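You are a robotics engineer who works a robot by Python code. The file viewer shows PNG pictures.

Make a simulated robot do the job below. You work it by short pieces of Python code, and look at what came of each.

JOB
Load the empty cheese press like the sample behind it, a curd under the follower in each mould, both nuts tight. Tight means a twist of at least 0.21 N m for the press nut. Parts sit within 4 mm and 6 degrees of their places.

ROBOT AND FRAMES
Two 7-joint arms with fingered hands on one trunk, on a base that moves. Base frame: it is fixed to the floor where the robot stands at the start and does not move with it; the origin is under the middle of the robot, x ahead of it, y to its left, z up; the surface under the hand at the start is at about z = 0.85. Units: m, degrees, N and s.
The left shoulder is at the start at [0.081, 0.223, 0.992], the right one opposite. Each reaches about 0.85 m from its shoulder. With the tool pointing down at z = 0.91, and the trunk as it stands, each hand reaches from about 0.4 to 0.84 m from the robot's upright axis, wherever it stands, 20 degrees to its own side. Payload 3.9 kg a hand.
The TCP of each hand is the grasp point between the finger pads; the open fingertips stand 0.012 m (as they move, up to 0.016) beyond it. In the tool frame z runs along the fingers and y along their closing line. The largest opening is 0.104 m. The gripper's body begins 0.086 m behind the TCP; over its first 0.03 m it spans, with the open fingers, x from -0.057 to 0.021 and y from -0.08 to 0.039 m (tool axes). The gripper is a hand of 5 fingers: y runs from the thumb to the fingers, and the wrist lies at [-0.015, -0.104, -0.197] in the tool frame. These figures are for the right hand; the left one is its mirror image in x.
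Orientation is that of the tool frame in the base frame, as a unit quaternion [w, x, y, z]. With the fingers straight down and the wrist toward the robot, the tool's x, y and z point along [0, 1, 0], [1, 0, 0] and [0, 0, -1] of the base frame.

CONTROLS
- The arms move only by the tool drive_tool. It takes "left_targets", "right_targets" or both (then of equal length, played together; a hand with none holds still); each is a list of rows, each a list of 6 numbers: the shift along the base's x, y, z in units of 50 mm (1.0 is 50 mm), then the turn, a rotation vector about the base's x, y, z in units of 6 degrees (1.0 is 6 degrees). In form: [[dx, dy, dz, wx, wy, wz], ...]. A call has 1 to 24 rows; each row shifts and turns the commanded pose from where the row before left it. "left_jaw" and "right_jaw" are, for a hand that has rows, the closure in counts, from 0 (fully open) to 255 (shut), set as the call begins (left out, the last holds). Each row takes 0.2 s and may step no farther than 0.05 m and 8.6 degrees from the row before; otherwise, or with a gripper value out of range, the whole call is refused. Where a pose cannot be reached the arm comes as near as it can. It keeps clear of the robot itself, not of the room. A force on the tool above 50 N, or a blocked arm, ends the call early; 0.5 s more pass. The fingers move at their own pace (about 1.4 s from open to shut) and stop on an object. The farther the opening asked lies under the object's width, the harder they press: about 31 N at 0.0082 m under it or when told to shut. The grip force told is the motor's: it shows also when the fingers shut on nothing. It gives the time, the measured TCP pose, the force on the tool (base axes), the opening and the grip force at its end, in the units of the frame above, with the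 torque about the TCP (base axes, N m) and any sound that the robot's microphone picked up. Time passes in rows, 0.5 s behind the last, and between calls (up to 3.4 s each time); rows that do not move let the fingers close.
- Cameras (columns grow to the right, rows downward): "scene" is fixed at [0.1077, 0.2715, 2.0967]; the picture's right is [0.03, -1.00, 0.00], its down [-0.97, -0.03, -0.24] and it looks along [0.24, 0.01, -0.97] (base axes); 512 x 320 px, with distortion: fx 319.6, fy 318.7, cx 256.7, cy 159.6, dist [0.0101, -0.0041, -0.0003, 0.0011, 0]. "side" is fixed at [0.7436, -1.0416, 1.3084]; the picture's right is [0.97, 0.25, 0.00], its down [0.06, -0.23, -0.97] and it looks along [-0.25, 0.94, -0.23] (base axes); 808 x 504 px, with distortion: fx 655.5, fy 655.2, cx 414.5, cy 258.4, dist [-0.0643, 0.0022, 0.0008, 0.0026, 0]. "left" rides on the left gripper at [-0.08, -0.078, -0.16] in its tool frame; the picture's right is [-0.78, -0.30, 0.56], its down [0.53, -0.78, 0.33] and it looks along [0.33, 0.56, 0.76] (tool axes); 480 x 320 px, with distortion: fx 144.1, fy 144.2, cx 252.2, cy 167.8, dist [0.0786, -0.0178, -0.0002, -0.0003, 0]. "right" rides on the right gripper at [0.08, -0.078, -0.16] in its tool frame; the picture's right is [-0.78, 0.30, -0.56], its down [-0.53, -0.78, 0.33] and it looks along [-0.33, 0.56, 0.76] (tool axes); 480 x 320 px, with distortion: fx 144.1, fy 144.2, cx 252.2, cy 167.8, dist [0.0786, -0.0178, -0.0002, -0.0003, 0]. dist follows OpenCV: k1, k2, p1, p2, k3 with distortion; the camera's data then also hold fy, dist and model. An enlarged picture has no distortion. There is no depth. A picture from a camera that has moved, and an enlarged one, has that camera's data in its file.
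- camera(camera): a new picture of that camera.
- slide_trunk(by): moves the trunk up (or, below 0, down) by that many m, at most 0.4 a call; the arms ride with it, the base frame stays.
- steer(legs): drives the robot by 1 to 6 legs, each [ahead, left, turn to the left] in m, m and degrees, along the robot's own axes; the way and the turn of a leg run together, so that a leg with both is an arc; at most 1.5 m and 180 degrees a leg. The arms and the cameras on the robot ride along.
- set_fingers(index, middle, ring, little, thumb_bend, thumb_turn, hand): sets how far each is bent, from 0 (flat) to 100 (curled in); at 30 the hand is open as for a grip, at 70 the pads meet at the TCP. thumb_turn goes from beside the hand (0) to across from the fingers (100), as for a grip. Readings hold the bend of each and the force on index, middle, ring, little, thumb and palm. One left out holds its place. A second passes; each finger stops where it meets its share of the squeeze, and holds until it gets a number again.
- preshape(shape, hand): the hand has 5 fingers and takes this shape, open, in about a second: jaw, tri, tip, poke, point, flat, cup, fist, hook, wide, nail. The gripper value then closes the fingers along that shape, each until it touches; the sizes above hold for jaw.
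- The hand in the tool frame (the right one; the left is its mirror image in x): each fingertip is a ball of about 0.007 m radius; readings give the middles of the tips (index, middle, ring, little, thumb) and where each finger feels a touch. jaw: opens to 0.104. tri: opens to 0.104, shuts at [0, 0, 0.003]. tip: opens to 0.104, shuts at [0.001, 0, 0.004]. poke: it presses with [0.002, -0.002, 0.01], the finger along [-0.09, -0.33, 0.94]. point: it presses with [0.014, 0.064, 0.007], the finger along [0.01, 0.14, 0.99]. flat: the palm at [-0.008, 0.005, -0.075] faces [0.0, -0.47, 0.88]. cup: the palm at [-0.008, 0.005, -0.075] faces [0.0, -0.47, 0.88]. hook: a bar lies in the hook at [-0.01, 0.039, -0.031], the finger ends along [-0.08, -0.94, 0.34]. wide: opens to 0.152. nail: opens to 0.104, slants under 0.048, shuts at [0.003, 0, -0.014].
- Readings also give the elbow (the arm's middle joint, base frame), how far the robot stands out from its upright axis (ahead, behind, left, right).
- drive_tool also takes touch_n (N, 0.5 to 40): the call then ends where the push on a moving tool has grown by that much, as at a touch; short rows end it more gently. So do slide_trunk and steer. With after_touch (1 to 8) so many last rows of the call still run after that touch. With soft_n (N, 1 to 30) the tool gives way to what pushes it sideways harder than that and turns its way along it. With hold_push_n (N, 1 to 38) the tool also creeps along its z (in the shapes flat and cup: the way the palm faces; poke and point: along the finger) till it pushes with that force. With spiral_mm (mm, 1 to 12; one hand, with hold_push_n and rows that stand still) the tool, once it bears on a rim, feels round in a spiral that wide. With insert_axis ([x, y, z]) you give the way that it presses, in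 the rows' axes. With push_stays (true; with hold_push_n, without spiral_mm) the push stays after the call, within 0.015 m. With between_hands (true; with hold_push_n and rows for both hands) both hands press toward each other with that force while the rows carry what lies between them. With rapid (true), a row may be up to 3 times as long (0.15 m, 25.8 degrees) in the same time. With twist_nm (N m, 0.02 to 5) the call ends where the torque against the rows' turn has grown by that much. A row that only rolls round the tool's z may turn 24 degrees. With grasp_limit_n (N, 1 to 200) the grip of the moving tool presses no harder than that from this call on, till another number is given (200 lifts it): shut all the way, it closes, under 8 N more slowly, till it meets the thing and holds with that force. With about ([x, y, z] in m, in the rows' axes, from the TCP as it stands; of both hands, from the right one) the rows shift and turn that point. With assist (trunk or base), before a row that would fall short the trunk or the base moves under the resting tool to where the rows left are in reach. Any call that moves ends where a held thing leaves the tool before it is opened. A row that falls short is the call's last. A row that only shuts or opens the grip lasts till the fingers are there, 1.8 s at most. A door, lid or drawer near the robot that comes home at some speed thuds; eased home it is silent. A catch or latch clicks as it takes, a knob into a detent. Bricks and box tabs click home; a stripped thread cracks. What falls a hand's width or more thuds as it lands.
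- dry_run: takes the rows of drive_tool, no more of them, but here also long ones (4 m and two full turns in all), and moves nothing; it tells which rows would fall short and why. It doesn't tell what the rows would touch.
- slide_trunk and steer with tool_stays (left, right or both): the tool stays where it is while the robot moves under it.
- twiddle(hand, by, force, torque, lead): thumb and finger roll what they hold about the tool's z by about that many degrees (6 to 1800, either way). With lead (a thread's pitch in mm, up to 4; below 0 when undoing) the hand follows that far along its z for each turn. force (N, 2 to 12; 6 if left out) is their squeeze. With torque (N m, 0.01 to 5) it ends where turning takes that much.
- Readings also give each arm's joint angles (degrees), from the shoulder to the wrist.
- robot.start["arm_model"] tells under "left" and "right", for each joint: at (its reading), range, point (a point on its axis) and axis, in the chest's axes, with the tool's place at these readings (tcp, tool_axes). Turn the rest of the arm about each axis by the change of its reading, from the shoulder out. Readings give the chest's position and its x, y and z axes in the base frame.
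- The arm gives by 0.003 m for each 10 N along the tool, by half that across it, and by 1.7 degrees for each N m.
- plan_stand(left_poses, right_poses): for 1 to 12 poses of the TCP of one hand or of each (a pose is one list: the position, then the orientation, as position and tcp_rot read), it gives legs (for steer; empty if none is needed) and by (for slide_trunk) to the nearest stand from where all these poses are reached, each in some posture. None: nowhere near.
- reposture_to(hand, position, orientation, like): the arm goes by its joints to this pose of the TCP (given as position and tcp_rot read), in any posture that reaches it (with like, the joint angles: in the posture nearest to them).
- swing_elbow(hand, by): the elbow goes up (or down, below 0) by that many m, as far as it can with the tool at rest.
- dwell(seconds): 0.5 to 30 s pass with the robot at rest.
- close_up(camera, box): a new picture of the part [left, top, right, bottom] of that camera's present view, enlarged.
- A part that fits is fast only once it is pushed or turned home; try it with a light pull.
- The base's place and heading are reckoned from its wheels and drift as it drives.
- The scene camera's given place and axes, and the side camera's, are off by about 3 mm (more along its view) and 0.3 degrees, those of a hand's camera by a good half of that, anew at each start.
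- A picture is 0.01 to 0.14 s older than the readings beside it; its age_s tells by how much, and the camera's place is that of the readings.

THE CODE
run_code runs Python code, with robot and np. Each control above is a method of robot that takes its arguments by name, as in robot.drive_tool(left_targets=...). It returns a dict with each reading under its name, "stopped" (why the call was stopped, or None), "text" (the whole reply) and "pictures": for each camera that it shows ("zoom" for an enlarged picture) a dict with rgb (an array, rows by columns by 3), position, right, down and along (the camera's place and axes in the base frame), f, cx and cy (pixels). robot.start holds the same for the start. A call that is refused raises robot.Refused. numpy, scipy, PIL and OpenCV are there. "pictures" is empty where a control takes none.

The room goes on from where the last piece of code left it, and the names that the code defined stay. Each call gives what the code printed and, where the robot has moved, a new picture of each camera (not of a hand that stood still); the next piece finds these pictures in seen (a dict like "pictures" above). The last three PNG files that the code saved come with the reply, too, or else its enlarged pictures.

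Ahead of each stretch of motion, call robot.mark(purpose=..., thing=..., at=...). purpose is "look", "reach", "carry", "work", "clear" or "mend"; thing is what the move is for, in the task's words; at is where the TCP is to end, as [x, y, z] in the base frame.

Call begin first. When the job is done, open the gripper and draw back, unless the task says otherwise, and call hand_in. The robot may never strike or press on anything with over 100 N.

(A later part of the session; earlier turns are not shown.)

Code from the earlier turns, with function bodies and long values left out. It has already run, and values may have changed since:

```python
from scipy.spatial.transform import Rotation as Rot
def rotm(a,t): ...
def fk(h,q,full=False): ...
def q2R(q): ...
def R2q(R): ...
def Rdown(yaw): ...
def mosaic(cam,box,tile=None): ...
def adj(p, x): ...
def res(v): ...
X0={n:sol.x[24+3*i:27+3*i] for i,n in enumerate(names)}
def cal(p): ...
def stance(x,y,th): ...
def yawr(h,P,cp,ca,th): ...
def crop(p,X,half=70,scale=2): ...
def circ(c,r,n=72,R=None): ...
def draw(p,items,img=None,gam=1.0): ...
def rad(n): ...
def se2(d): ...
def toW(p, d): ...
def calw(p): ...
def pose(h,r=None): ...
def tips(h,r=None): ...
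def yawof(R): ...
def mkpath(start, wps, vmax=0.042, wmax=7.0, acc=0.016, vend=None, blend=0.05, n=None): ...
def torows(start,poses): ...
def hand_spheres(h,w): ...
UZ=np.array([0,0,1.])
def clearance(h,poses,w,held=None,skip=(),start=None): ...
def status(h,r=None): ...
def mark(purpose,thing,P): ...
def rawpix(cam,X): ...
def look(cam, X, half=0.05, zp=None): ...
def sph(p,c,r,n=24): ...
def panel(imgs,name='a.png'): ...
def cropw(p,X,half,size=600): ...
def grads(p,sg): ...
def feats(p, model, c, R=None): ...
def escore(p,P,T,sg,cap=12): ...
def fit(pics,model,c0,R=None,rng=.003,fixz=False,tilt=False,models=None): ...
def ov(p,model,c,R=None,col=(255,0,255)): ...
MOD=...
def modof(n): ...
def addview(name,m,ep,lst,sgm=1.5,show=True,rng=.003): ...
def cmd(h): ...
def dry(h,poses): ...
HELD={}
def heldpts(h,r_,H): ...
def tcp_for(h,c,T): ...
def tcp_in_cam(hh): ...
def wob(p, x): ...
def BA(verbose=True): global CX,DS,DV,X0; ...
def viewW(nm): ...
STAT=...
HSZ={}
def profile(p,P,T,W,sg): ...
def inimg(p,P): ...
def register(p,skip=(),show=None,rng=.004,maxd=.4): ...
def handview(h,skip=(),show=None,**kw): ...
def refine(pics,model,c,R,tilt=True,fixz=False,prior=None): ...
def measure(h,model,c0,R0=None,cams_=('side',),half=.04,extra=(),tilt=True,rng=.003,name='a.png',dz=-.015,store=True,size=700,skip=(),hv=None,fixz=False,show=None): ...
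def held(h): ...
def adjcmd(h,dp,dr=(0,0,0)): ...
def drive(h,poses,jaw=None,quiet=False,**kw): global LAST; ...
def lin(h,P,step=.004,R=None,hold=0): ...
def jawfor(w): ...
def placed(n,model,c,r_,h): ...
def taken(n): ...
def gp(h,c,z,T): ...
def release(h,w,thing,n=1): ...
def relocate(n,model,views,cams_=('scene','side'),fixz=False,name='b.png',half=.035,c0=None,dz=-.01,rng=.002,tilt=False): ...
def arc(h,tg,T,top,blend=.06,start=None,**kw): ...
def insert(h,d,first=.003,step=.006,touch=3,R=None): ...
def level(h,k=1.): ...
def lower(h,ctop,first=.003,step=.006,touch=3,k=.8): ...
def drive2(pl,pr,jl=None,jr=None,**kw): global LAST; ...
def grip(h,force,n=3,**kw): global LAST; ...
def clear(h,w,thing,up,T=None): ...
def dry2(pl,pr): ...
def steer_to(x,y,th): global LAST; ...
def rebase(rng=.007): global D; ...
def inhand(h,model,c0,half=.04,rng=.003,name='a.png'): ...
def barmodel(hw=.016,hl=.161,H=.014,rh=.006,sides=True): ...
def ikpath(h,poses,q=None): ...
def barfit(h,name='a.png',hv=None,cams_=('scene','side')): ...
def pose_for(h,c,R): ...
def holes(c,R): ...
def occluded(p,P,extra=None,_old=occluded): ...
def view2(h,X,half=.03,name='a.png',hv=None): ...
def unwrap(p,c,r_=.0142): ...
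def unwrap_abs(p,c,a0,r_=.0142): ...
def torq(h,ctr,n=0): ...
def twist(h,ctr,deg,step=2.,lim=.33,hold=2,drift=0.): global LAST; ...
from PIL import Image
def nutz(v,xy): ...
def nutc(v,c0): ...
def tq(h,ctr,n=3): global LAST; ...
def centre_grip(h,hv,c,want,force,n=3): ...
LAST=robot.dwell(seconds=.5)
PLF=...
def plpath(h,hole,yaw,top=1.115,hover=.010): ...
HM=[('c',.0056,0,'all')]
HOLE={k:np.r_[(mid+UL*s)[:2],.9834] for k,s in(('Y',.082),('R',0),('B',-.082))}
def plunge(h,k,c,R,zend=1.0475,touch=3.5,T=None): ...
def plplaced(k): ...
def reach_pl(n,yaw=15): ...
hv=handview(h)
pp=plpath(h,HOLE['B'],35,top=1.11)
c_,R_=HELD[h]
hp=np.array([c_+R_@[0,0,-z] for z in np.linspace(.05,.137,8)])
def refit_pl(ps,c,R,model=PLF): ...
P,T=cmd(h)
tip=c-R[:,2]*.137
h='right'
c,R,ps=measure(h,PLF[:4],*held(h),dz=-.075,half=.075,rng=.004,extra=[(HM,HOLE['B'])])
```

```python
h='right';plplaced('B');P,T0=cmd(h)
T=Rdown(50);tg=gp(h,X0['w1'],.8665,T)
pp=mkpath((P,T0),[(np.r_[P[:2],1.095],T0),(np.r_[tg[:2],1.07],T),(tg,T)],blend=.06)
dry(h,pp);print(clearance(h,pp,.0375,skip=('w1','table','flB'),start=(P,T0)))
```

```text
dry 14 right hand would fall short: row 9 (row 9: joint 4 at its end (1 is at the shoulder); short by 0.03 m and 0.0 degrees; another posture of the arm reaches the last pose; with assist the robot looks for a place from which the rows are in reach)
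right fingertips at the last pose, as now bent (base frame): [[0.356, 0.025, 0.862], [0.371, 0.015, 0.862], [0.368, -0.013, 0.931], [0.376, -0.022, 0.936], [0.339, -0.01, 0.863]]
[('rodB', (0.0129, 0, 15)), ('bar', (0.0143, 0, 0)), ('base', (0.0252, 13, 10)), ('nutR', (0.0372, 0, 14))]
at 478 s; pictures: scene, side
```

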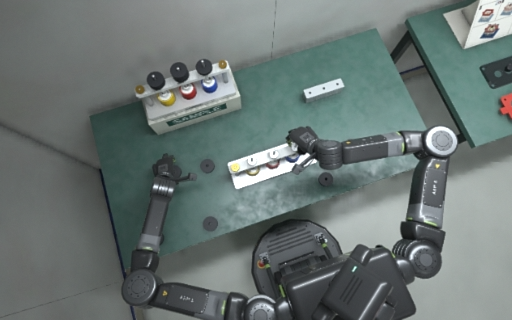

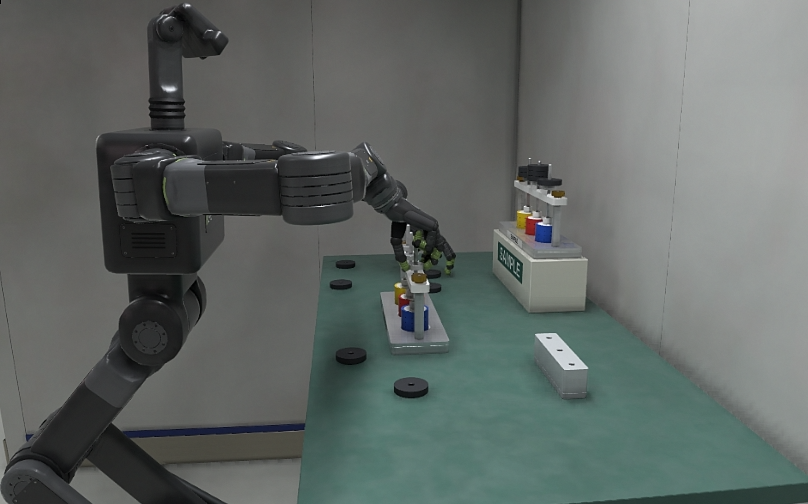

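```python
h='right';P,T0=cmd(h)
for yaw in (55,65,75,90):
  for via in ((.35,.007,1.07),(.42,.0,1.06)):
    T=Rdown(yaw);tg=gp(h,X0['w1'],.8665,T)
    pp=mkpath((P,T0),[(np.r_[P[:2],1.095],T0),(np.array(via),None),(tg+[0,0,.06],T),(tg,T)],blend=.06)
    t=robot.dry_run(right_targets=torows(cmd(h),pp))['text'].split('\n')[0][:150]
    print(yaw,via,len(pp),t,clearance(h,pp,.0375,skip=('w1','table','flB'),start=(P,T0))[:3])
```

```text
55 (0.35, 0.007, 1.07) 14 right hand would fall short: row 8 (row 8: joint 4 at its end (1 is at the shoulder); short by 0.007 m and 0.0 degrees; another posture of the arm rea [('rodB', (0.0129, 0, 15)), ('bar', (0.0143, 0, 0)), ('base', (0.0265, 13, 10))]
55 (0.42, 0.0, 1.06) 13 every row is in reach [('rodB', (0.013, 0, 15)), ('bar', (0.0145, 0, 0)), ('base', (0.0265, 12, 10))]
65 (0.35, 0.007, 1.07) 14 every row is in reach [('rodB', (0.0129, 0, 15)), ('bar', (0.0143, 0, 0)), ('base', (0.0303, 13, 10))]
65 (0.42, 0.0, 1.06) 13 every row is in reach [('rodB', (0.013, 0, 15)), ('bar', (0.0145, 0, 0)), ('base', (0.0303, 12, 10))]
75 (0.35, 0.007, 1.07) 14 every row is in reach [('rodB', (0.0129, 0, 15)), ('bar', (0.0143, 0, 0)), ('base', (0.0352, 13, 10))]
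75 (0.42, 0.0, 1.06) 14 every row is in reach [('rodB', (0.0129, 0, 15)), ('bar', (0.0143, 0, 0)), ('base', (0.0352, 13, 10))]
90 (0.35, 0.007, 1.07) 15 every row is in reach [('rodB', (0.0129, 0, 15)), ('bar', (0.0144, 0, 0)), ('nutR', (0.0373, 0, 14))]
90 (0.42, 0.0, 1.06) 15 every row is in reach [('rodB', (0.0129, 0, 15)), ('bar', (0.0144, 0, 0)), ('nutR', (0.0373, 0, 14))]
at 478 s; pictures: scene, side
```

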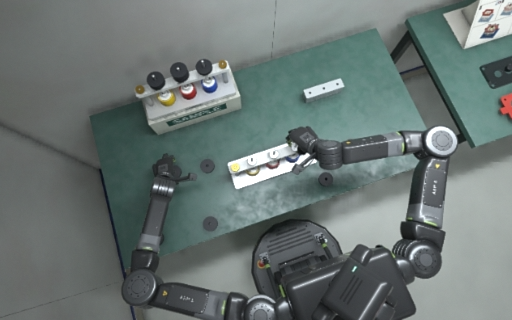

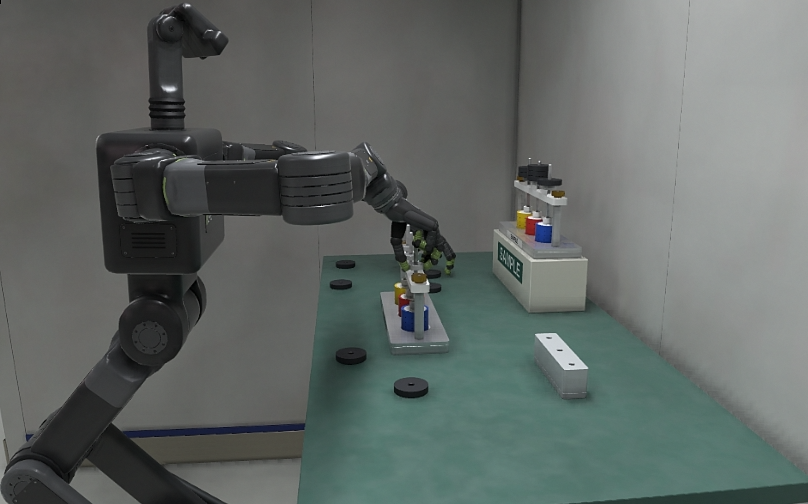

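```python
h='right';P,T0=cmd(h);T=Rdown(62);tg=gp(h,X0['w1'],.8665,T)
pp=mkpath((P,T0),[(np.r_[P[:2],1.095],T0),(np.array((.39,.01,1.06)),None),(tg+[0,0,.06],T),(tg,T)],blend=.06)
dry(h,pp)
release(h,.076,'plunger',n=1)
mark('reach','weight',tg);drive(h,pp)
S=np.array([.636,.542,1.11])
panel([(255*(cropw(look(c_,S,.16),S,.15,800)['rgb']/255.)**.6).astype(np.uint8) for c_ in ('side','scene')],'s.png')
S=np.r_[HOLE['R'][:2],.98]
panel([(255*(cropw(look(c_,S,.17),S,.16,800)['rgb']/255.)**.8).astype(np.uint8) for c_ in ('side','scene')],'m.png')
```

```text
dry 13 every row is in reach
opened 0.0756 [0.0, 0.1, 0.1, 0.0, 0.1, 0.0] [-0.2, -0.1, -0.4] []
right t 483.8 stop None P [0.3528 0.0076 0.867 ] yaw 61.5 z [ 0.009  0.004 -1.   ] F [-0.1, 0.4, 0.2] T [0.0, -0.03, -0.01] w 0.0757 g 0.1 [0.0, 0.0, 0.0, 0.0, 0.0, 0.1]
  q [74.6, 66.2, -100.2, 135.5, 39.8, -47.4, 44.9] elbow [0.3127, -0.3906, 1.1399] tips [[0.0085, 0.0454, 0.0048], [-0.0075, 0.0449, 0.0033], [-0.0007, -0.0457, 0.0036]]
   right joints allow a turn about the tool's z of: [110.0, -220.0]
  err mm [ 2.1 -0.4  0.5]
at 484 s; pictures: scene, right, side, s.png, m.png
```

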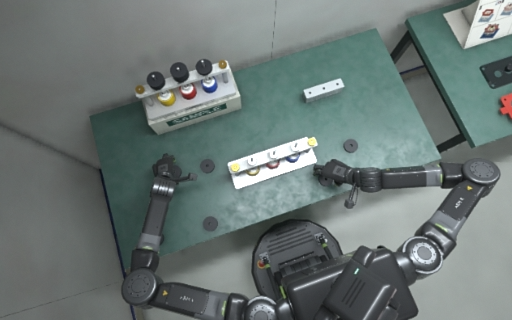

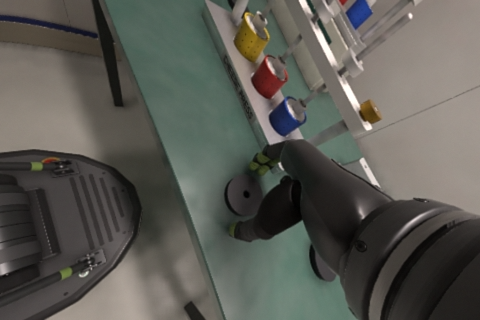

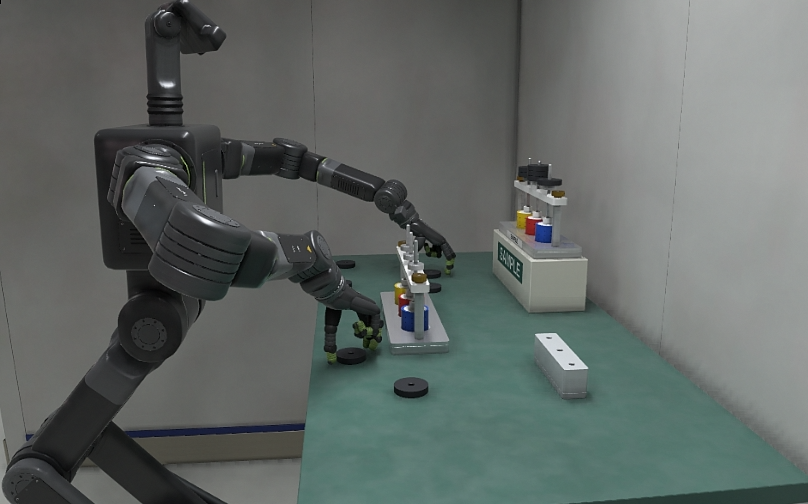

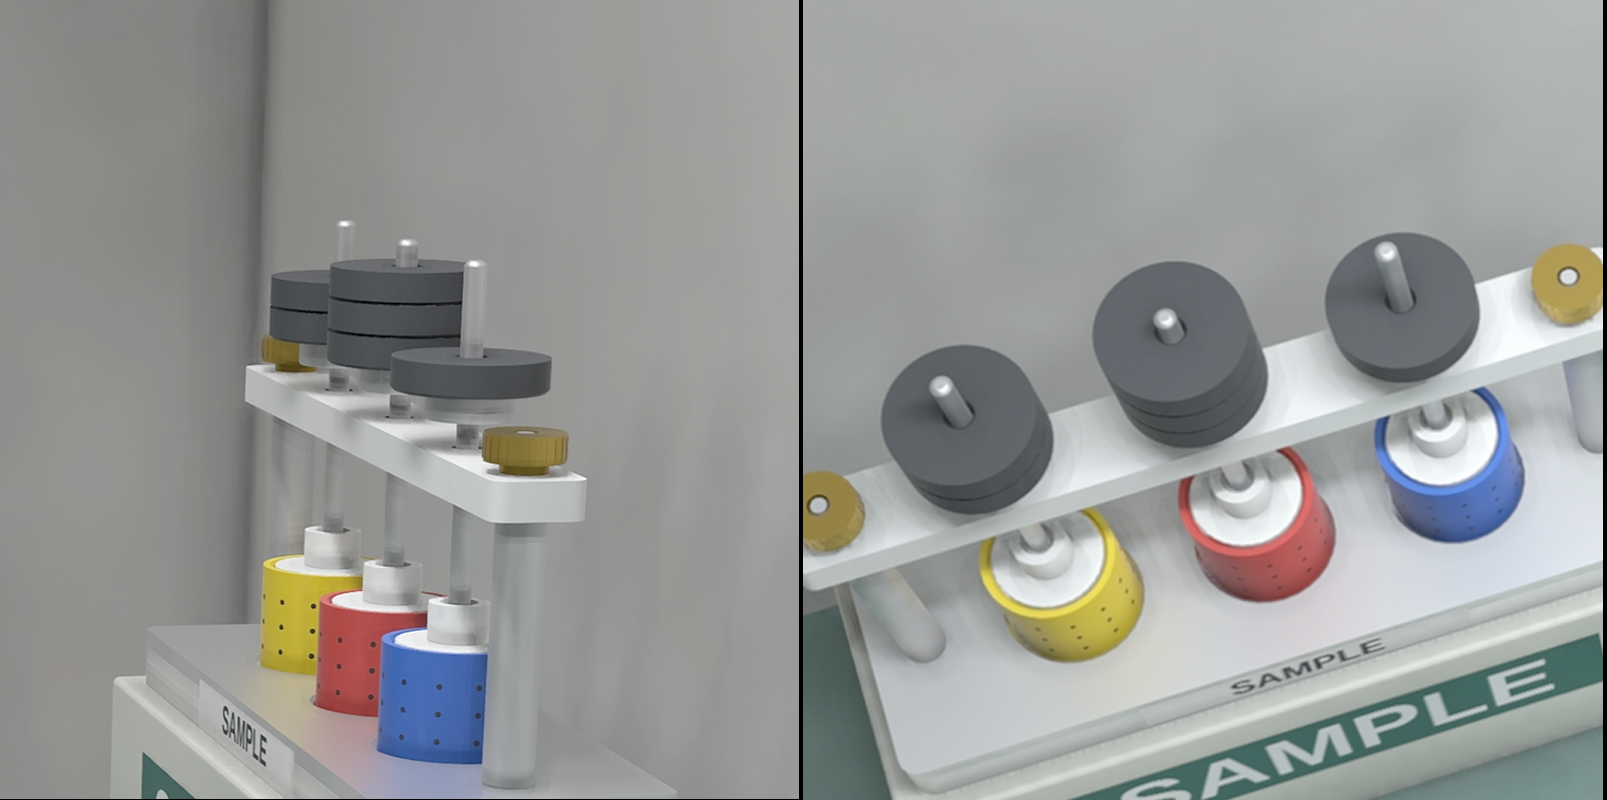

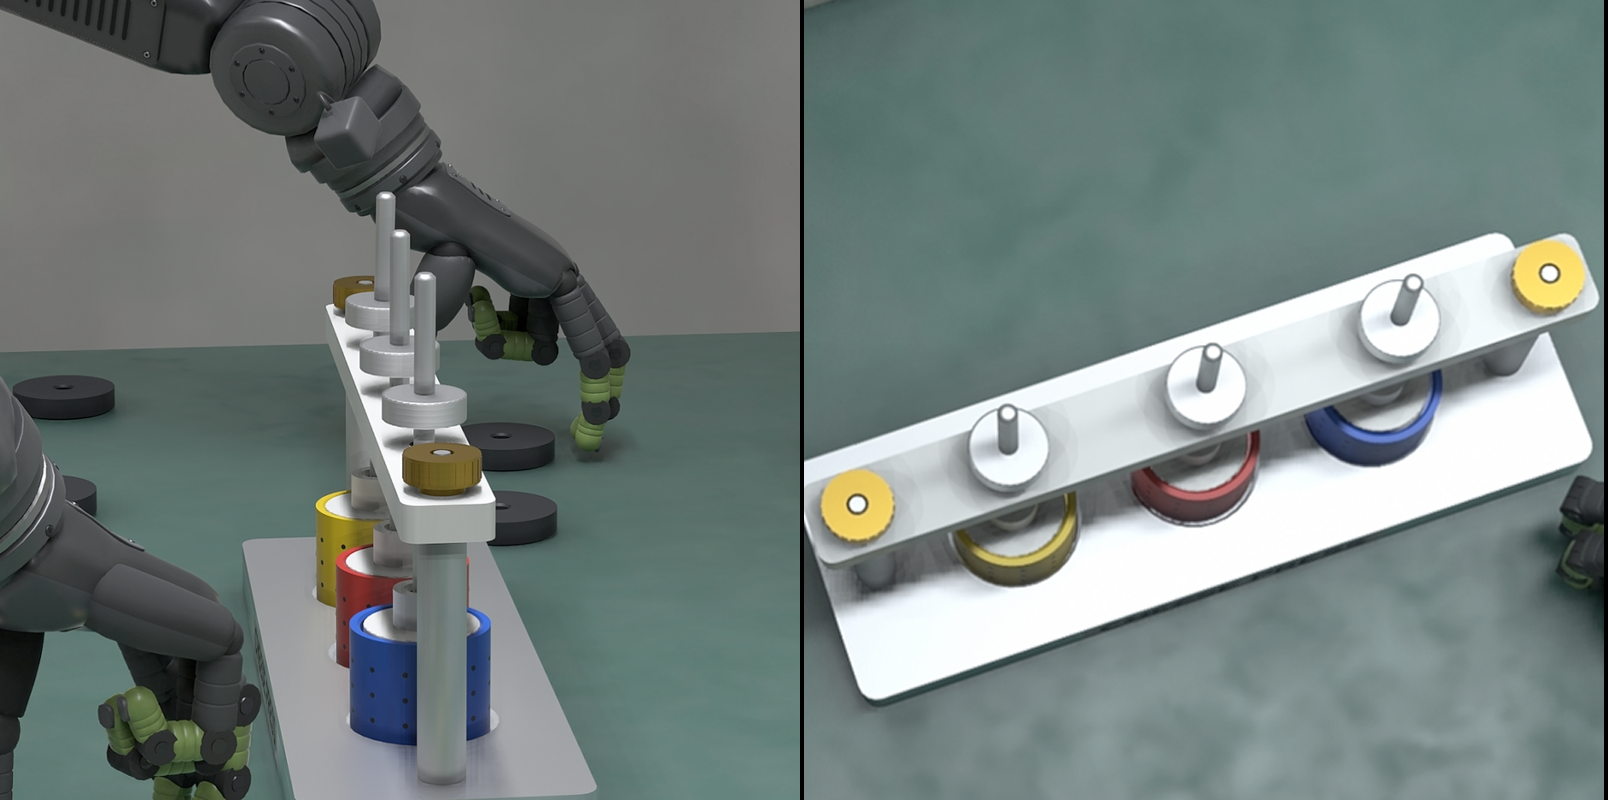

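```python
PLT=[('s',.004,-.002,-.045),('c',.016,-.0458,'all'),('s',.016,-.046,-.054),('c',.016,-.0545,'front'),('c',.003,0,'all')]
ROD={}
def rodfit(k,views=(),model=PLT,name=None,cams_=('scene','side')):
    c0=ROD[k][0] if k in ROD else X0['p'+k];ps=list(views)+[look(c_,c0+[0,0,-.025],.045) for c_ in cams_]
    c,R,s=fit(ps,model,c0,rng=.002);c,R=refine(ps,model,c,R,True,False)
    print(k,c,((c-HOLE[k])*1000).round(1),np.degrees(R[:2,2]).round(1),[round(float(escore(p,*feats(p,model,c,R),1.6)),2) for p in ps])
    ROD[k]=(c,R);return [draw(q,[ov(q,model,c,R)],gam=.8) for q in [cropw(p,c+[0,0,-.025],.04,450) for p in ps]]
ims=[np.hstack([np.array(i) for i in rodfit(k)]) for k in 'YRB']
Image.fromarray(np.vstack(ims)).save('r.png')
for k in 'YRB':STAT['rod'+k]=(PLT,*ROD[k])
hvs={}
for h,n in(('left','w4'),('right','w1')):
    hv=handview(h);c=relocate(n,MOD['w'],[hv],half=.05,name=h+'.png',cams_=('side',),fixz=True);hvs[h]=(hv,c)
    Pt,Tt=hv['tcp'];print(h,'weight in tool',(Tt.T@(c-Pt)*1000).round(1),Pt)
```

```text
Y [0.3799 0.2957 1.0485] [ 2.8 -0.1 65.1] [ 1.6 -1.5] [2.22, 1.53]
R [0.4063 0.2196 1.0484] [-0.2  0.4 65. ] [ 0.4 -0.9] [2.13, 1.65]
B [0.4363 0.144  1.0484] [ 0.4  1.4 65. ] [ 0.4 -0.4] [2.04, 2.09]
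reg [ 0.18  0.15  0.19  0.09 -0.01 -0.03] inl 208/216 {'w3': 1.0, 'w4': 1.0}
  tcp-cmd mm [ 0.9 -2.   1.1] [ 0.31 -0.   -0.19]  read-cmd [-1.  -2.1  1.3] [ 0.13  0.19 -0.03]
w4 at [0.3578 0.6045 0.8635] d mm [-0.  0.  0.] axis [0. 0.] [1.77, 1.49]
left weight in tool [ 2.2 -1.2  4.1] [0.3596 0.6028 0.8676]
reg [-1.7   0.67 -0.73  0.    0.15 -0.08] inl 659/873 {'plate': 0.7, 'postR': 0.8, 'w1': 1.0, 'w2': 0.8, 'blue': 0.8, 'folB': 0.8, 'red': 0.9, 'yellow': 0.9, 'folR': 0.5, 'folY': 0.5, 'bar': 0.9}
  tcp-cmd mm [ 1.3 -1.8  1.9] [ 0.35 -0.22 -0.53]  read-cmd [ 2.1 -0.4  0.5] [ 0.22 -0.53 -0.48]
w1 at [0.3501 0.0072 0.8635] d mm [-0.1  0.  -0. ] axis [ 0. -0.] [1.83, 1.62]
right weight in tool [ 2.1 -0.   4.9] [0.3519 0.0062 0.8684]
at 484 s; pictures: r.png, left.png, right.png
```

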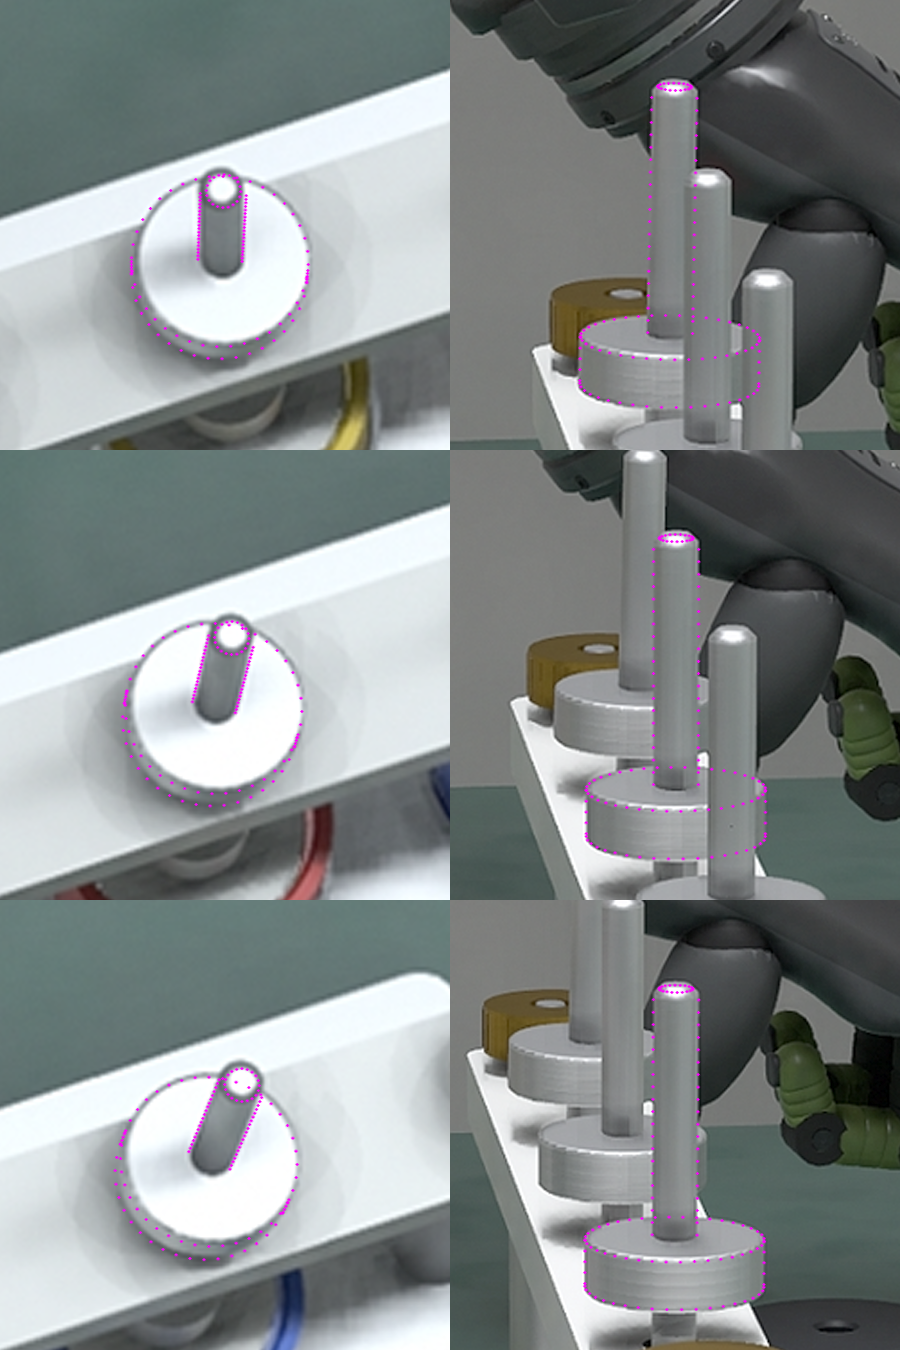

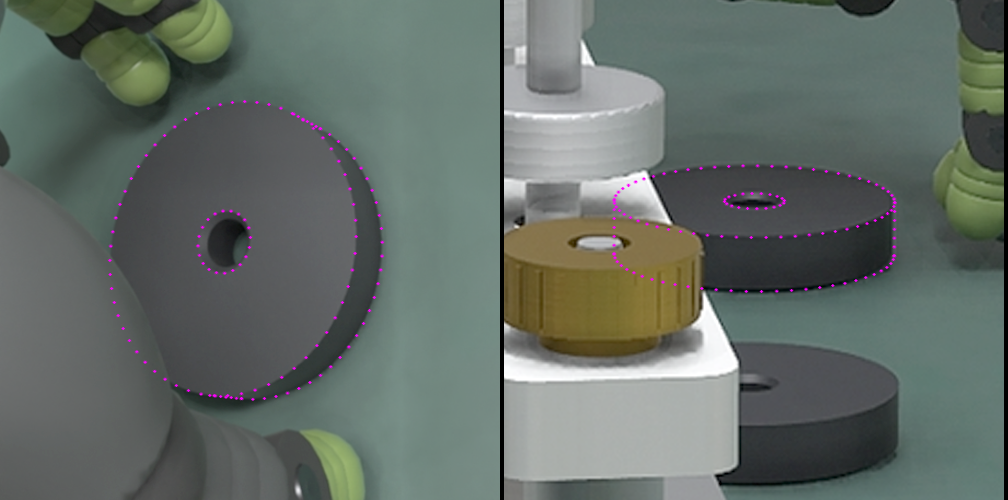

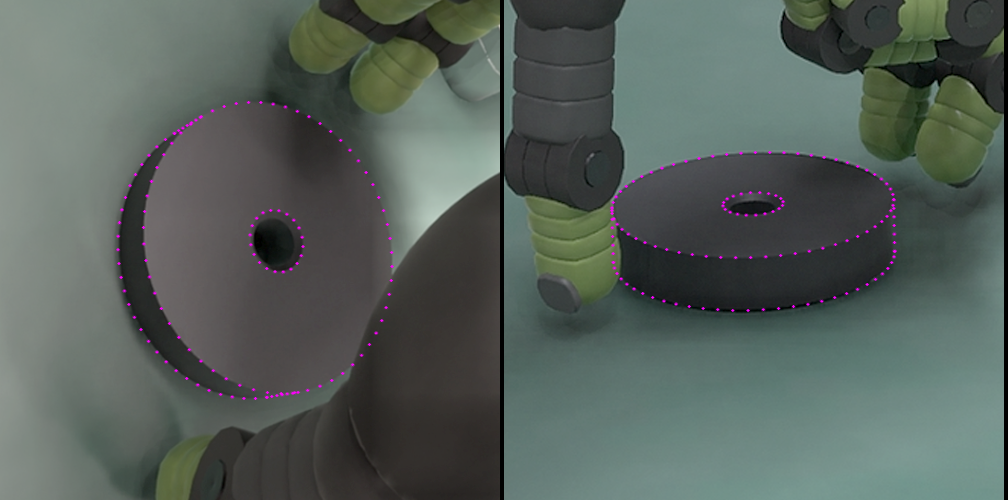

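```python
def wgrip_pose(h,hv,c,tilt=None):
    Pt,Tt=hv['tcp'];P,T=cmd(h)
    have=np.degrees(Tt[2,1])   # how much the finger side already stands higher
    T2=T@Rot.from_rotvec([-np.radians(.9-have),0,0]).as_matrix()
    d=(c-Tt@np.array([0,-.001,.0002]))-Pt
    print(h,'shift',(d*1000).round(1),'tilt have %.2f'%have,'new',np.degrees((Tt@T.T@T2)[2,1]).round(2));return (P+d,T2)
gl=wgrip_pose('left',*hvs['left']);gr=wgrip_pose('right',*hvs['right'])
mark('reach','weight',gl[0])
drive2([gl]*6,[gr]*6,255,255,grasp_limit_n=14)
for h,n in(('left','w4'),('right','w1')):
    HSZ[h]=(.028,.0115)
    c,R,ps=measure(h,MOD['w'],hvs[h][1],None,dz=-.005,half=.05,skip=(n,),name=h+'.png',size=600)
```

```text
left shift [-0.9  2.  -3.9] tilt have 0.11 new 0.9
right shift [-1.4  1.9 -4.7] tilt have 0.41 new 0.9
left t 486.1 stop None P [0.3576 0.6055 0.8629] yaw 19.9 z [ 0.007  0.01  -1.   ] F [0.3, -1.6, -0.3] T [0.02, 0.0, 0.0] w 0.0476 g 13.9 [7.0, 6.8, 0.1, 0.0, 14.2, 0.0]
  q [82.8, 63.2, -100.4, 85.9, 64.4, -38.1, 36.0] elbow [-0.0345, 0.5766, 1.1601] tips [[-0.0088, 0.032, 0.0039], [0.009, 0.0323, 0.0048], [0.0, -0.032, 0.0035]]
   left_mean force: [0.05, 0.01, 0.07]
   left_touch: [[-0.0067, 0.0279, 0.0042], [0.0083, 0.0272, 0.003], -, -, [-0.0007, -0.0272, 0.0033]]
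   right_mean force: [0.19, -0.3, 1.89]
   right_touch: [[0.0073, 0.0234, 0.0042], [-0.0073, 0.0243, 0.004], -, -, [0.0013, -0.0339, 0.0056]]
   left joints allow a turn about the tool's z of: [10.0, -140.0]
   right joints allow a turn about the tool's z of: [110.0, -220.0]
  err mm [-0.2 -1.4  0.3]
right t 486.1 stop None P [0.3497 0.009  0.8623] yaw 61.6 z [ 0.017  0.01  -1.   ] F [0.1, 0.0, 2.8] T [-0.16, 0.12, 0.02] w 0.0466 g 14.2 [6.2, 7.6, 0.0, 0.0, 17.0, 0.0]
  q [73.3, 65.8, -100.2, 135.4, 37.5, -47.3, 46.0] elbow [0.3124, -0.3842, 1.1353] tips [[0.009, 0.0279, 0.0041], [-0.0095, 0.0281, 0.0041], [-0.001, -0.0362, 0.0034]]
   left_mean force: [0.05, 0.01, 0.07]
   left_touch: [[-0.0067, 0.0279, 0.0042], [0.0083, 0.0272, 0.003], -, -, [-0.0007, -0.0272, 0.0033]]
   right_mean force: [0.19, -0.3, 1.89]
   right_touch: [[0.0073, 0.0234, 0.0042], [-0.0073, 0.0243, 0.004], -, -, [0.0013, -0.0339, 0.0056]]
   left joints allow a turn about the tool's z of: [10.0, -140.0]
   right joints allow a turn about the tool's z of: [110.0, -220.0]
  err mm [ 0.4 -0.9  0.5]
reg [ 0.15  0.67 -0.54  0.05  0.02  0.01] inl 122/124 {'w3': 1.0}
  tcp-cmd mm [ 0.7 -1.7  1.3] [ 0.64 -0.05 -0.12]  read-cmd [-0.2 -1.4  0.3] [ 0.29  0.35 -0.12]
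fit [0.3578 0.6049 0.8636] d mm [0.  0.3 0.1] axis deg [ 0.1 -0.1] scores [1.32, 1.31]
  in tool [-1.9 -0.7 -1. ]
reg [ 0.61  1.95  1.    0.02  0.05 -0.22] inl 550/748 {'plate': 0.4, 'postR': 0.8, 'w2': 0.8, 'blue': 0.9, 'folB': 0.8, 'red': 0.9, 'yellow': 0.9, 'folR': 0.5, 'folY': 0.6, 'bar': 0.9}
  tcp-cmd mm [ 0.7 -1.2  1.6] [ 0.15 -0.37 -0.59]  read-cmd [ 0.4 -0.9  0.5] [ 0.16 -0.74 -0.37]
fit [0.3488 0.0054 0.8634] d mm [-1.3 -1.8 -0.1] axis deg [0.2 0.1] scores [1.37, 1.27]
  in tool [-1.6 -4.2 -1.6]
at 486 s; pictures: scene, right, left, side, left.png, right.png
```

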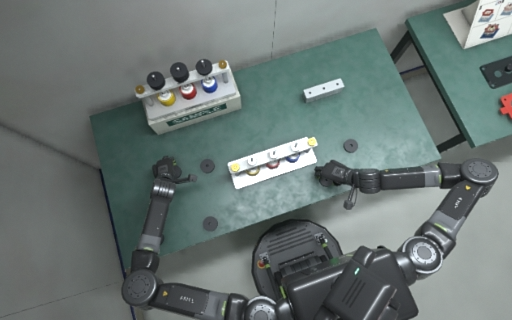

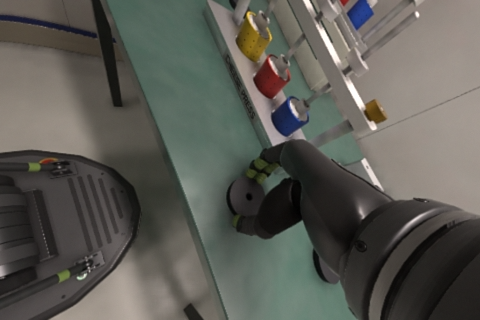

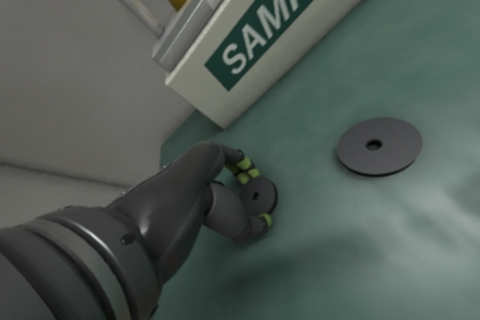

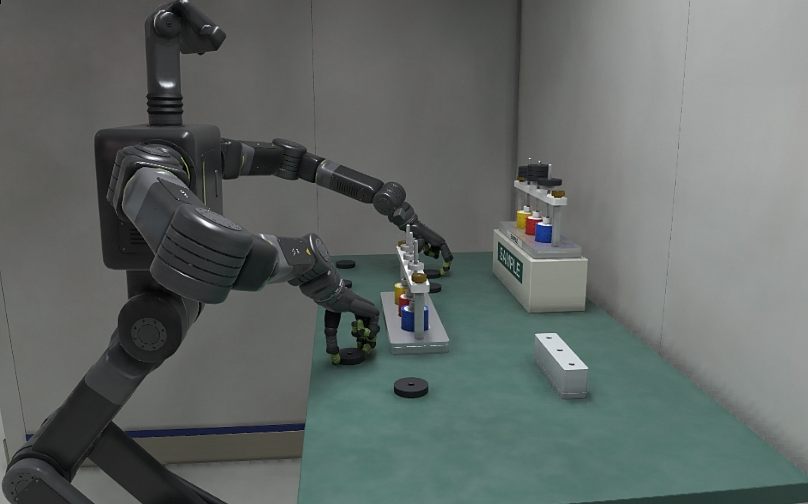

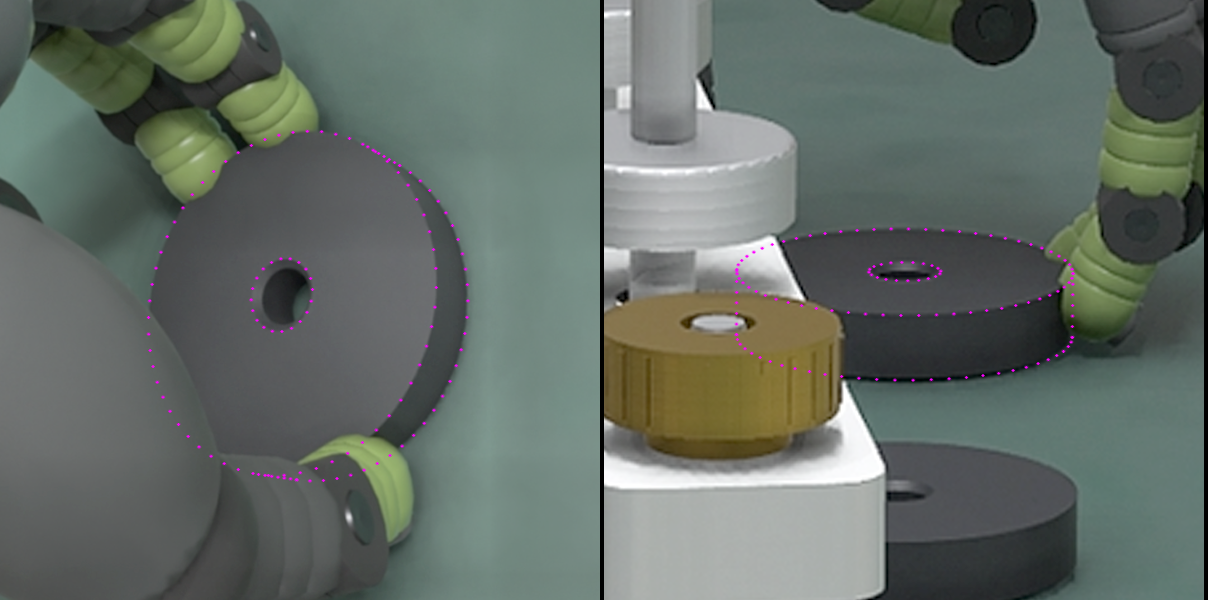

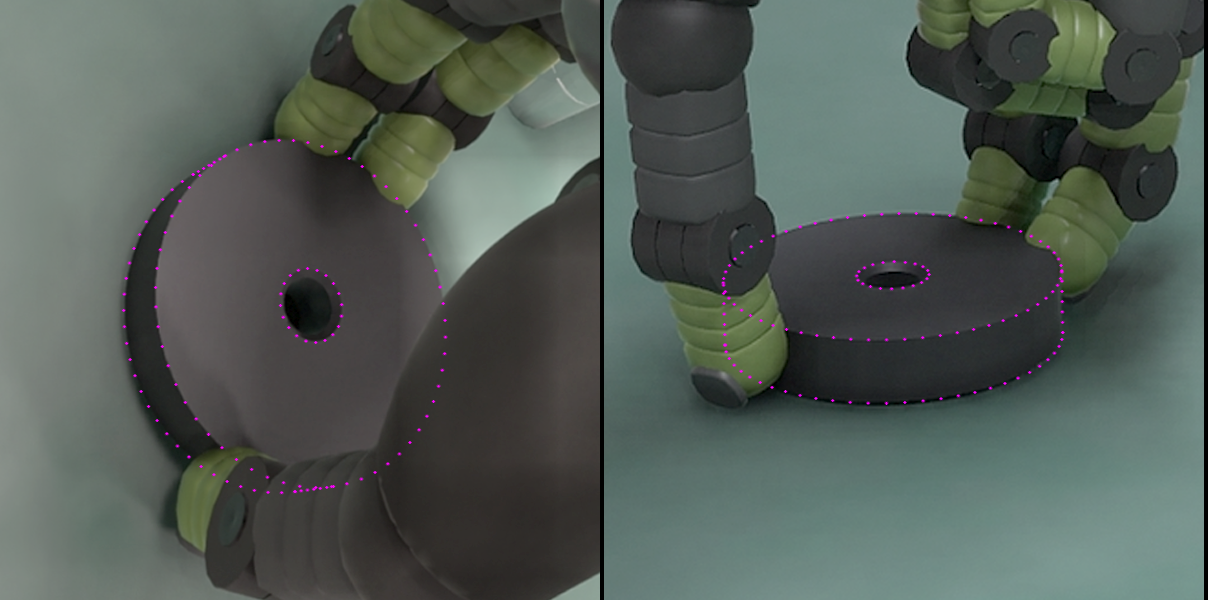

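```python
taken('w4')
def wpath(h,k,yaw,top=1.095,hover=.005,via=None):
    P,T0=cmd(h);c0,R0=held(h);Tl=level(h,1.);T=rotm(UZ,np.radians(yaw-yawof(Tl)))@Tl
    tg=tcp_for(h,ROD[k][0]+[0,0,.0115+hover],T)
    if via is None:
        u=(tg-P)[:2];via=np.r_[P[:2]+u*max(0,1-.16/np.linalg.norm(u))*.6,top]
    return mkpath((P,T0),[(P+[0,0,.04],T0),(np.array(via),None),(np.r_[tg[:2],top],T),(tg,T)],blend=.06)
h='left'
for yaw in (10,0,-10):
    pp=wpath(h,'R',yaw);print(yaw);dry(h,pp+[(pp[-1][0]-[0,0,.05],pp[-1][1])])
    print(clearance(h,pp[2:],.03,heldpts(h,.028,.0115)))
    print(clearance(h,[pp[-1],(pp[-1][0]-[0,0,.05],pp[-1][1])],.04,skip=('flR',)))
```

```text
10
dry 17 every row is in reach
[('rodR', (0.0187, 12, 0)), ('rodY', (0.032, 8, 0)), ('flR', (0.0478, 12, 0)), ('rodB', (0.0511, 12, 80))]
[('rodR', (0.0177, 0, 14)), ('bar', (0.0239, 0, 0)), ('rodY', (0.0273, 0, 17)), ('flY', (0.0503, 0, 14))]
0
dry 17 every row is in reach
[('rodR', (0.0188, 12, 0)), ('rodY', (0.032, 8, 0)), ('flR', (0.0479, 12, 0)), ('rodB', (0.0508, 12, 81))]
[('rodR', (0.0177, 0, 14)), ('bar', (0.0225, 0, 0)), ('rodY', (0.0305, 0, 17)), ('flB', (0.047, 0, 5))]
-10
dry 17 every row is in reach
[('rodR', (0.0189, 12, 0)), ('rodY', (0.0322, 8, 0)), ('flR', (0.0479, 12, 0)), ('rodB', (0.0509, 12, 81))]
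[('rodR', (0.0176, 0, 14)), ('bar', (0.0205, 0, 0)), ('rodY', (0.0357, 0, 17)), ('flB', (0.0399, 0, 5))]
at 486 s; pictures: scene, side
```

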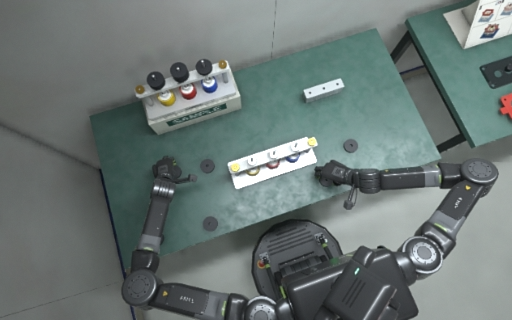

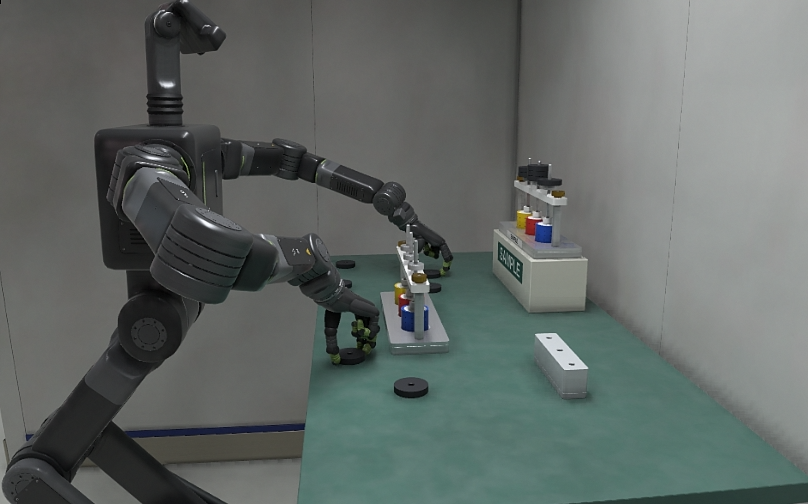

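```python
h='left';pp=wpath(h,'R',0,top=1.09)
mark('carry','weight',pp[-1][0]);drive(h,pp)
RT=[('s',.004,-.002,-.03),('c',.003,0,'all')]
def wmeas(h,k,dz=-.012):
    c,R,ps=measure(h,MOD['w'],*held(h),dz=dz,half=.05,rng=.004,extra=[(RT,ROD[k][0])],skip=('rod'+k,))
    b=c-R[:,2]*.0115;print('hole bottom - rod top mm',((b-ROD[k][0])*1000).round(1));return c,R,ps
c,R,ps=wmeas(h,'R')
```

```text
left t 490.3 stop None P [0.4083 0.219  1.0643] yaw 0.0 z [ 0.014  0.    -1.   ] F [1.0, 0.2, -3.0] T [-0.01, 0.03, 0.0] w 0.0471 g 14.6 [6.9, 6.9, 0.0, 0.0, 13.3, 0.1]
  q [104.4, 29.4, -90.7, 110.7, 68.4, -73.3, 65.0] elbow [0.1339, 0.4893, 1.2504] tips [[-0.0088, 0.032, 0.0039], [0.009, 0.0323, 0.0048], [0.0, -0.032, 0.0035]]
   left_touch: [[-0.0076, 0.0283, 0.0037], [0.0084, 0.0263, 0.0038], -, -, [-0.0009, -0.0273, 0.0037]]
   right_touch: [[0.0073, 0.0233, 0.0036], [-0.007, 0.0236, 0.0042], -, -, [0.0007, -0.0325, 0.0047]]
   left joints allow a turn about the tool's z of: [190.0, -150.0]
  err mm [ 1.3 -2.5  0.4]
reg [-0.69  0.87 -0.49 -0.1  -0.07 -0.16] inl 799/1083 {'plate': 1.0, 'postL': 0.6, 'postR': 0.7, 'w1': 0.4, 'blue': 1.0, 'folB': 0.7, 'red': 0.9, 'yellow': 1.0, 'folR': 0.5, 'folY': 0.4, 'bar': 0.6, 'nutR': 1.0, 'nutL': 0.9, 'rodY': 0.8, 'rodB': 0.8}
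  tcp-cmd mm [ 2.  -1.8  0.9] [ 0.12 -0.37 -0.17]  read-cmd [ 1.3 -2.5  0.4] [0.14 0.03 0.02]
fit [0.4084 0.2196 1.0644] d mm [ 2.1  0.  -0.5] axis deg [ 0.6 -0.3] scores [1.58, 1.81]
  in tool [-1.9  1.4 -0.5]
hole bottom - rod top mm [2.  0.1 4.5]
at 490 s; pictures: scene, left, side, a.png
```

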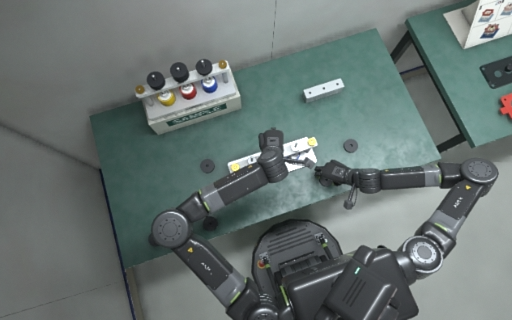

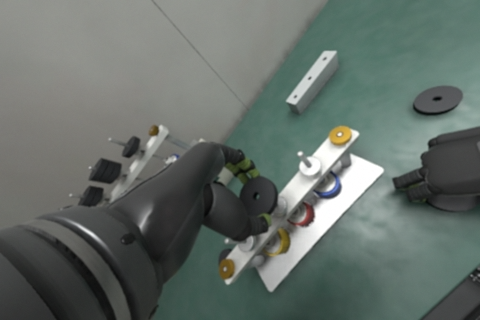

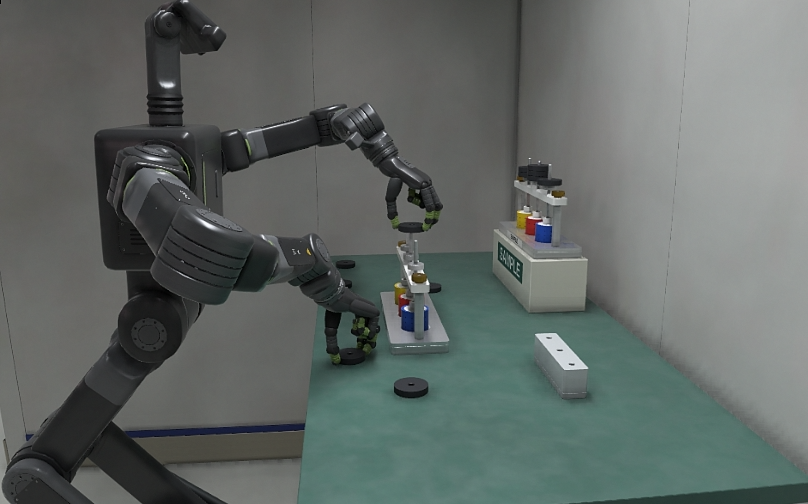

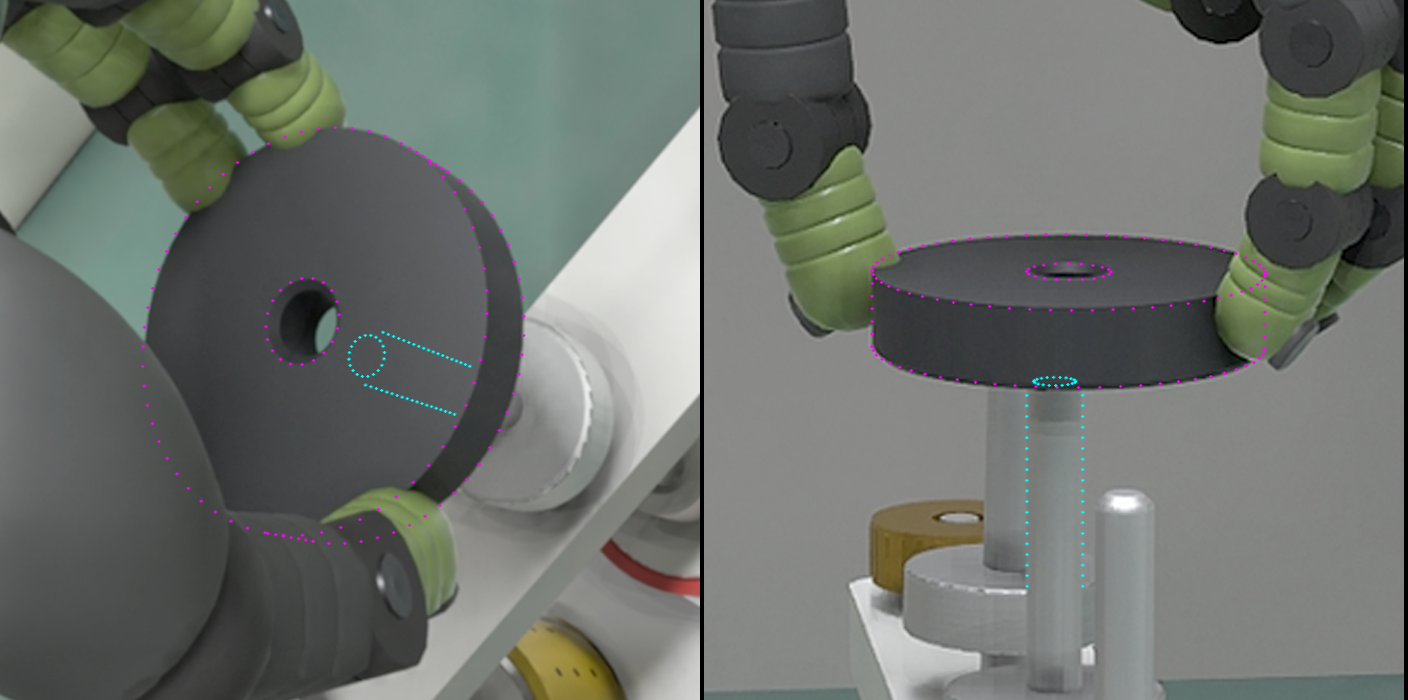

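```python
STACK={'Y':0,'R':0,'B':0};WH=.0119
def wlower(h,k,touch=4.):
    c,R=held(h);T=level(h,.7 if np.hypot(*R[:2,2])>.017 else 0.);top=ROD[k][0]
    a=tcp_for(h,top+[0,0,.0115+.002],T);a[2]=min(a[2],cmd(h)[0][2]-.001)
    zend=1.0027+WH*(STACK[k]+1)-.002
    f=(1.0485-zend+.006)/.068;e=np.r_[(top+(HOLE[k]-top)*f*.5)[:2],zend];b=tcp_for(h,e,T)
    m=int(np.ceil((a[2]-b[2])/.005));pp=[(a,T)]+[(a+(b-a)*(i+1)/m,T) for i in range(m)]
    mark('carry','weight',b);drive(h,pp,touch_n=touch)
    c,R,ps=measure(h,MOD['w'],*held(h),dz=-.005,half=.055,rng=.004,extra=[(RT,ROD[k][0])],skip=('rod'+k,))
    print('top expected %.4f'%(zend+.002));return c,R,ps
c,R,ps=wlower('left','R')
```

```text
left t 493.0 stop None P [0.4057 0.2208 1.0149] yaw 0.0 z [ 0.016  0.001 -1.   ] F [0.3, -0.3, 1.5] T [0.0, 0.0, -0.01] w 0.0471 g 13.8 [7.1, 7.1, 0.1, 0.0, 13.4, 0.0]
  q [100.1, 30.0, -94.6, 112.9, 61.5, -70.2, 68.6] elbow [0.1361, 0.494, 1.2235] tips [[-0.0088, 0.032, 0.0039], [0.009, 0.0323, 0.0048], [0.0, -0.032, 0.0035]]
   left_touch: [[-0.0072, 0.0281, 0.0042], [0.0079, 0.0267, 0.0041], -, -, [-0.0007, -0.0266, 0.003]]
   right_touch: [[0.0078, 0.0232, 0.0041], [-0.0062, 0.0244, 0.0039], -, -, [0.0005, -0.033, 0.0052]]
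   left joints allow a turn about the tool's z of: [200.0, -130.0]
  err mm [ 0.7 -0.5  2.8]
reg [ 0.21  1.1   0.26 -0.05 -0.05  0.02] inl 803/1123 {'plate': 0.9, 'postL': 0.7, 'postR': 0.7, 'w1': 0.5, 'blue': 1.0, 'folB': 0.6, 'red': 0.8, 'yellow': 1.0, 'folR': 0.4, 'folY': 0.4, 'bar': 0.6, 'nutR': 1.0, 'nutL': 0.9, 'rodB': 0.7}
  tcp-cmd mm [ 1.2 -0.3  2.9] [ 0.14 -0.39 -0.16]  read-cmd [ 0.7 -0.5  2.8] [ 0.22 -0.05  0.02]
fit [0.4056 0.2209 1.015 ] d mm [-0.8  1.5  2.4] axis deg [ 0.4 -0.4] scores [1.47, 1.54]
  in tool [-0.4  0.6 -2.9]
top expected 1.0146
at 493 s; pictures: scene, left, side, a.png
```

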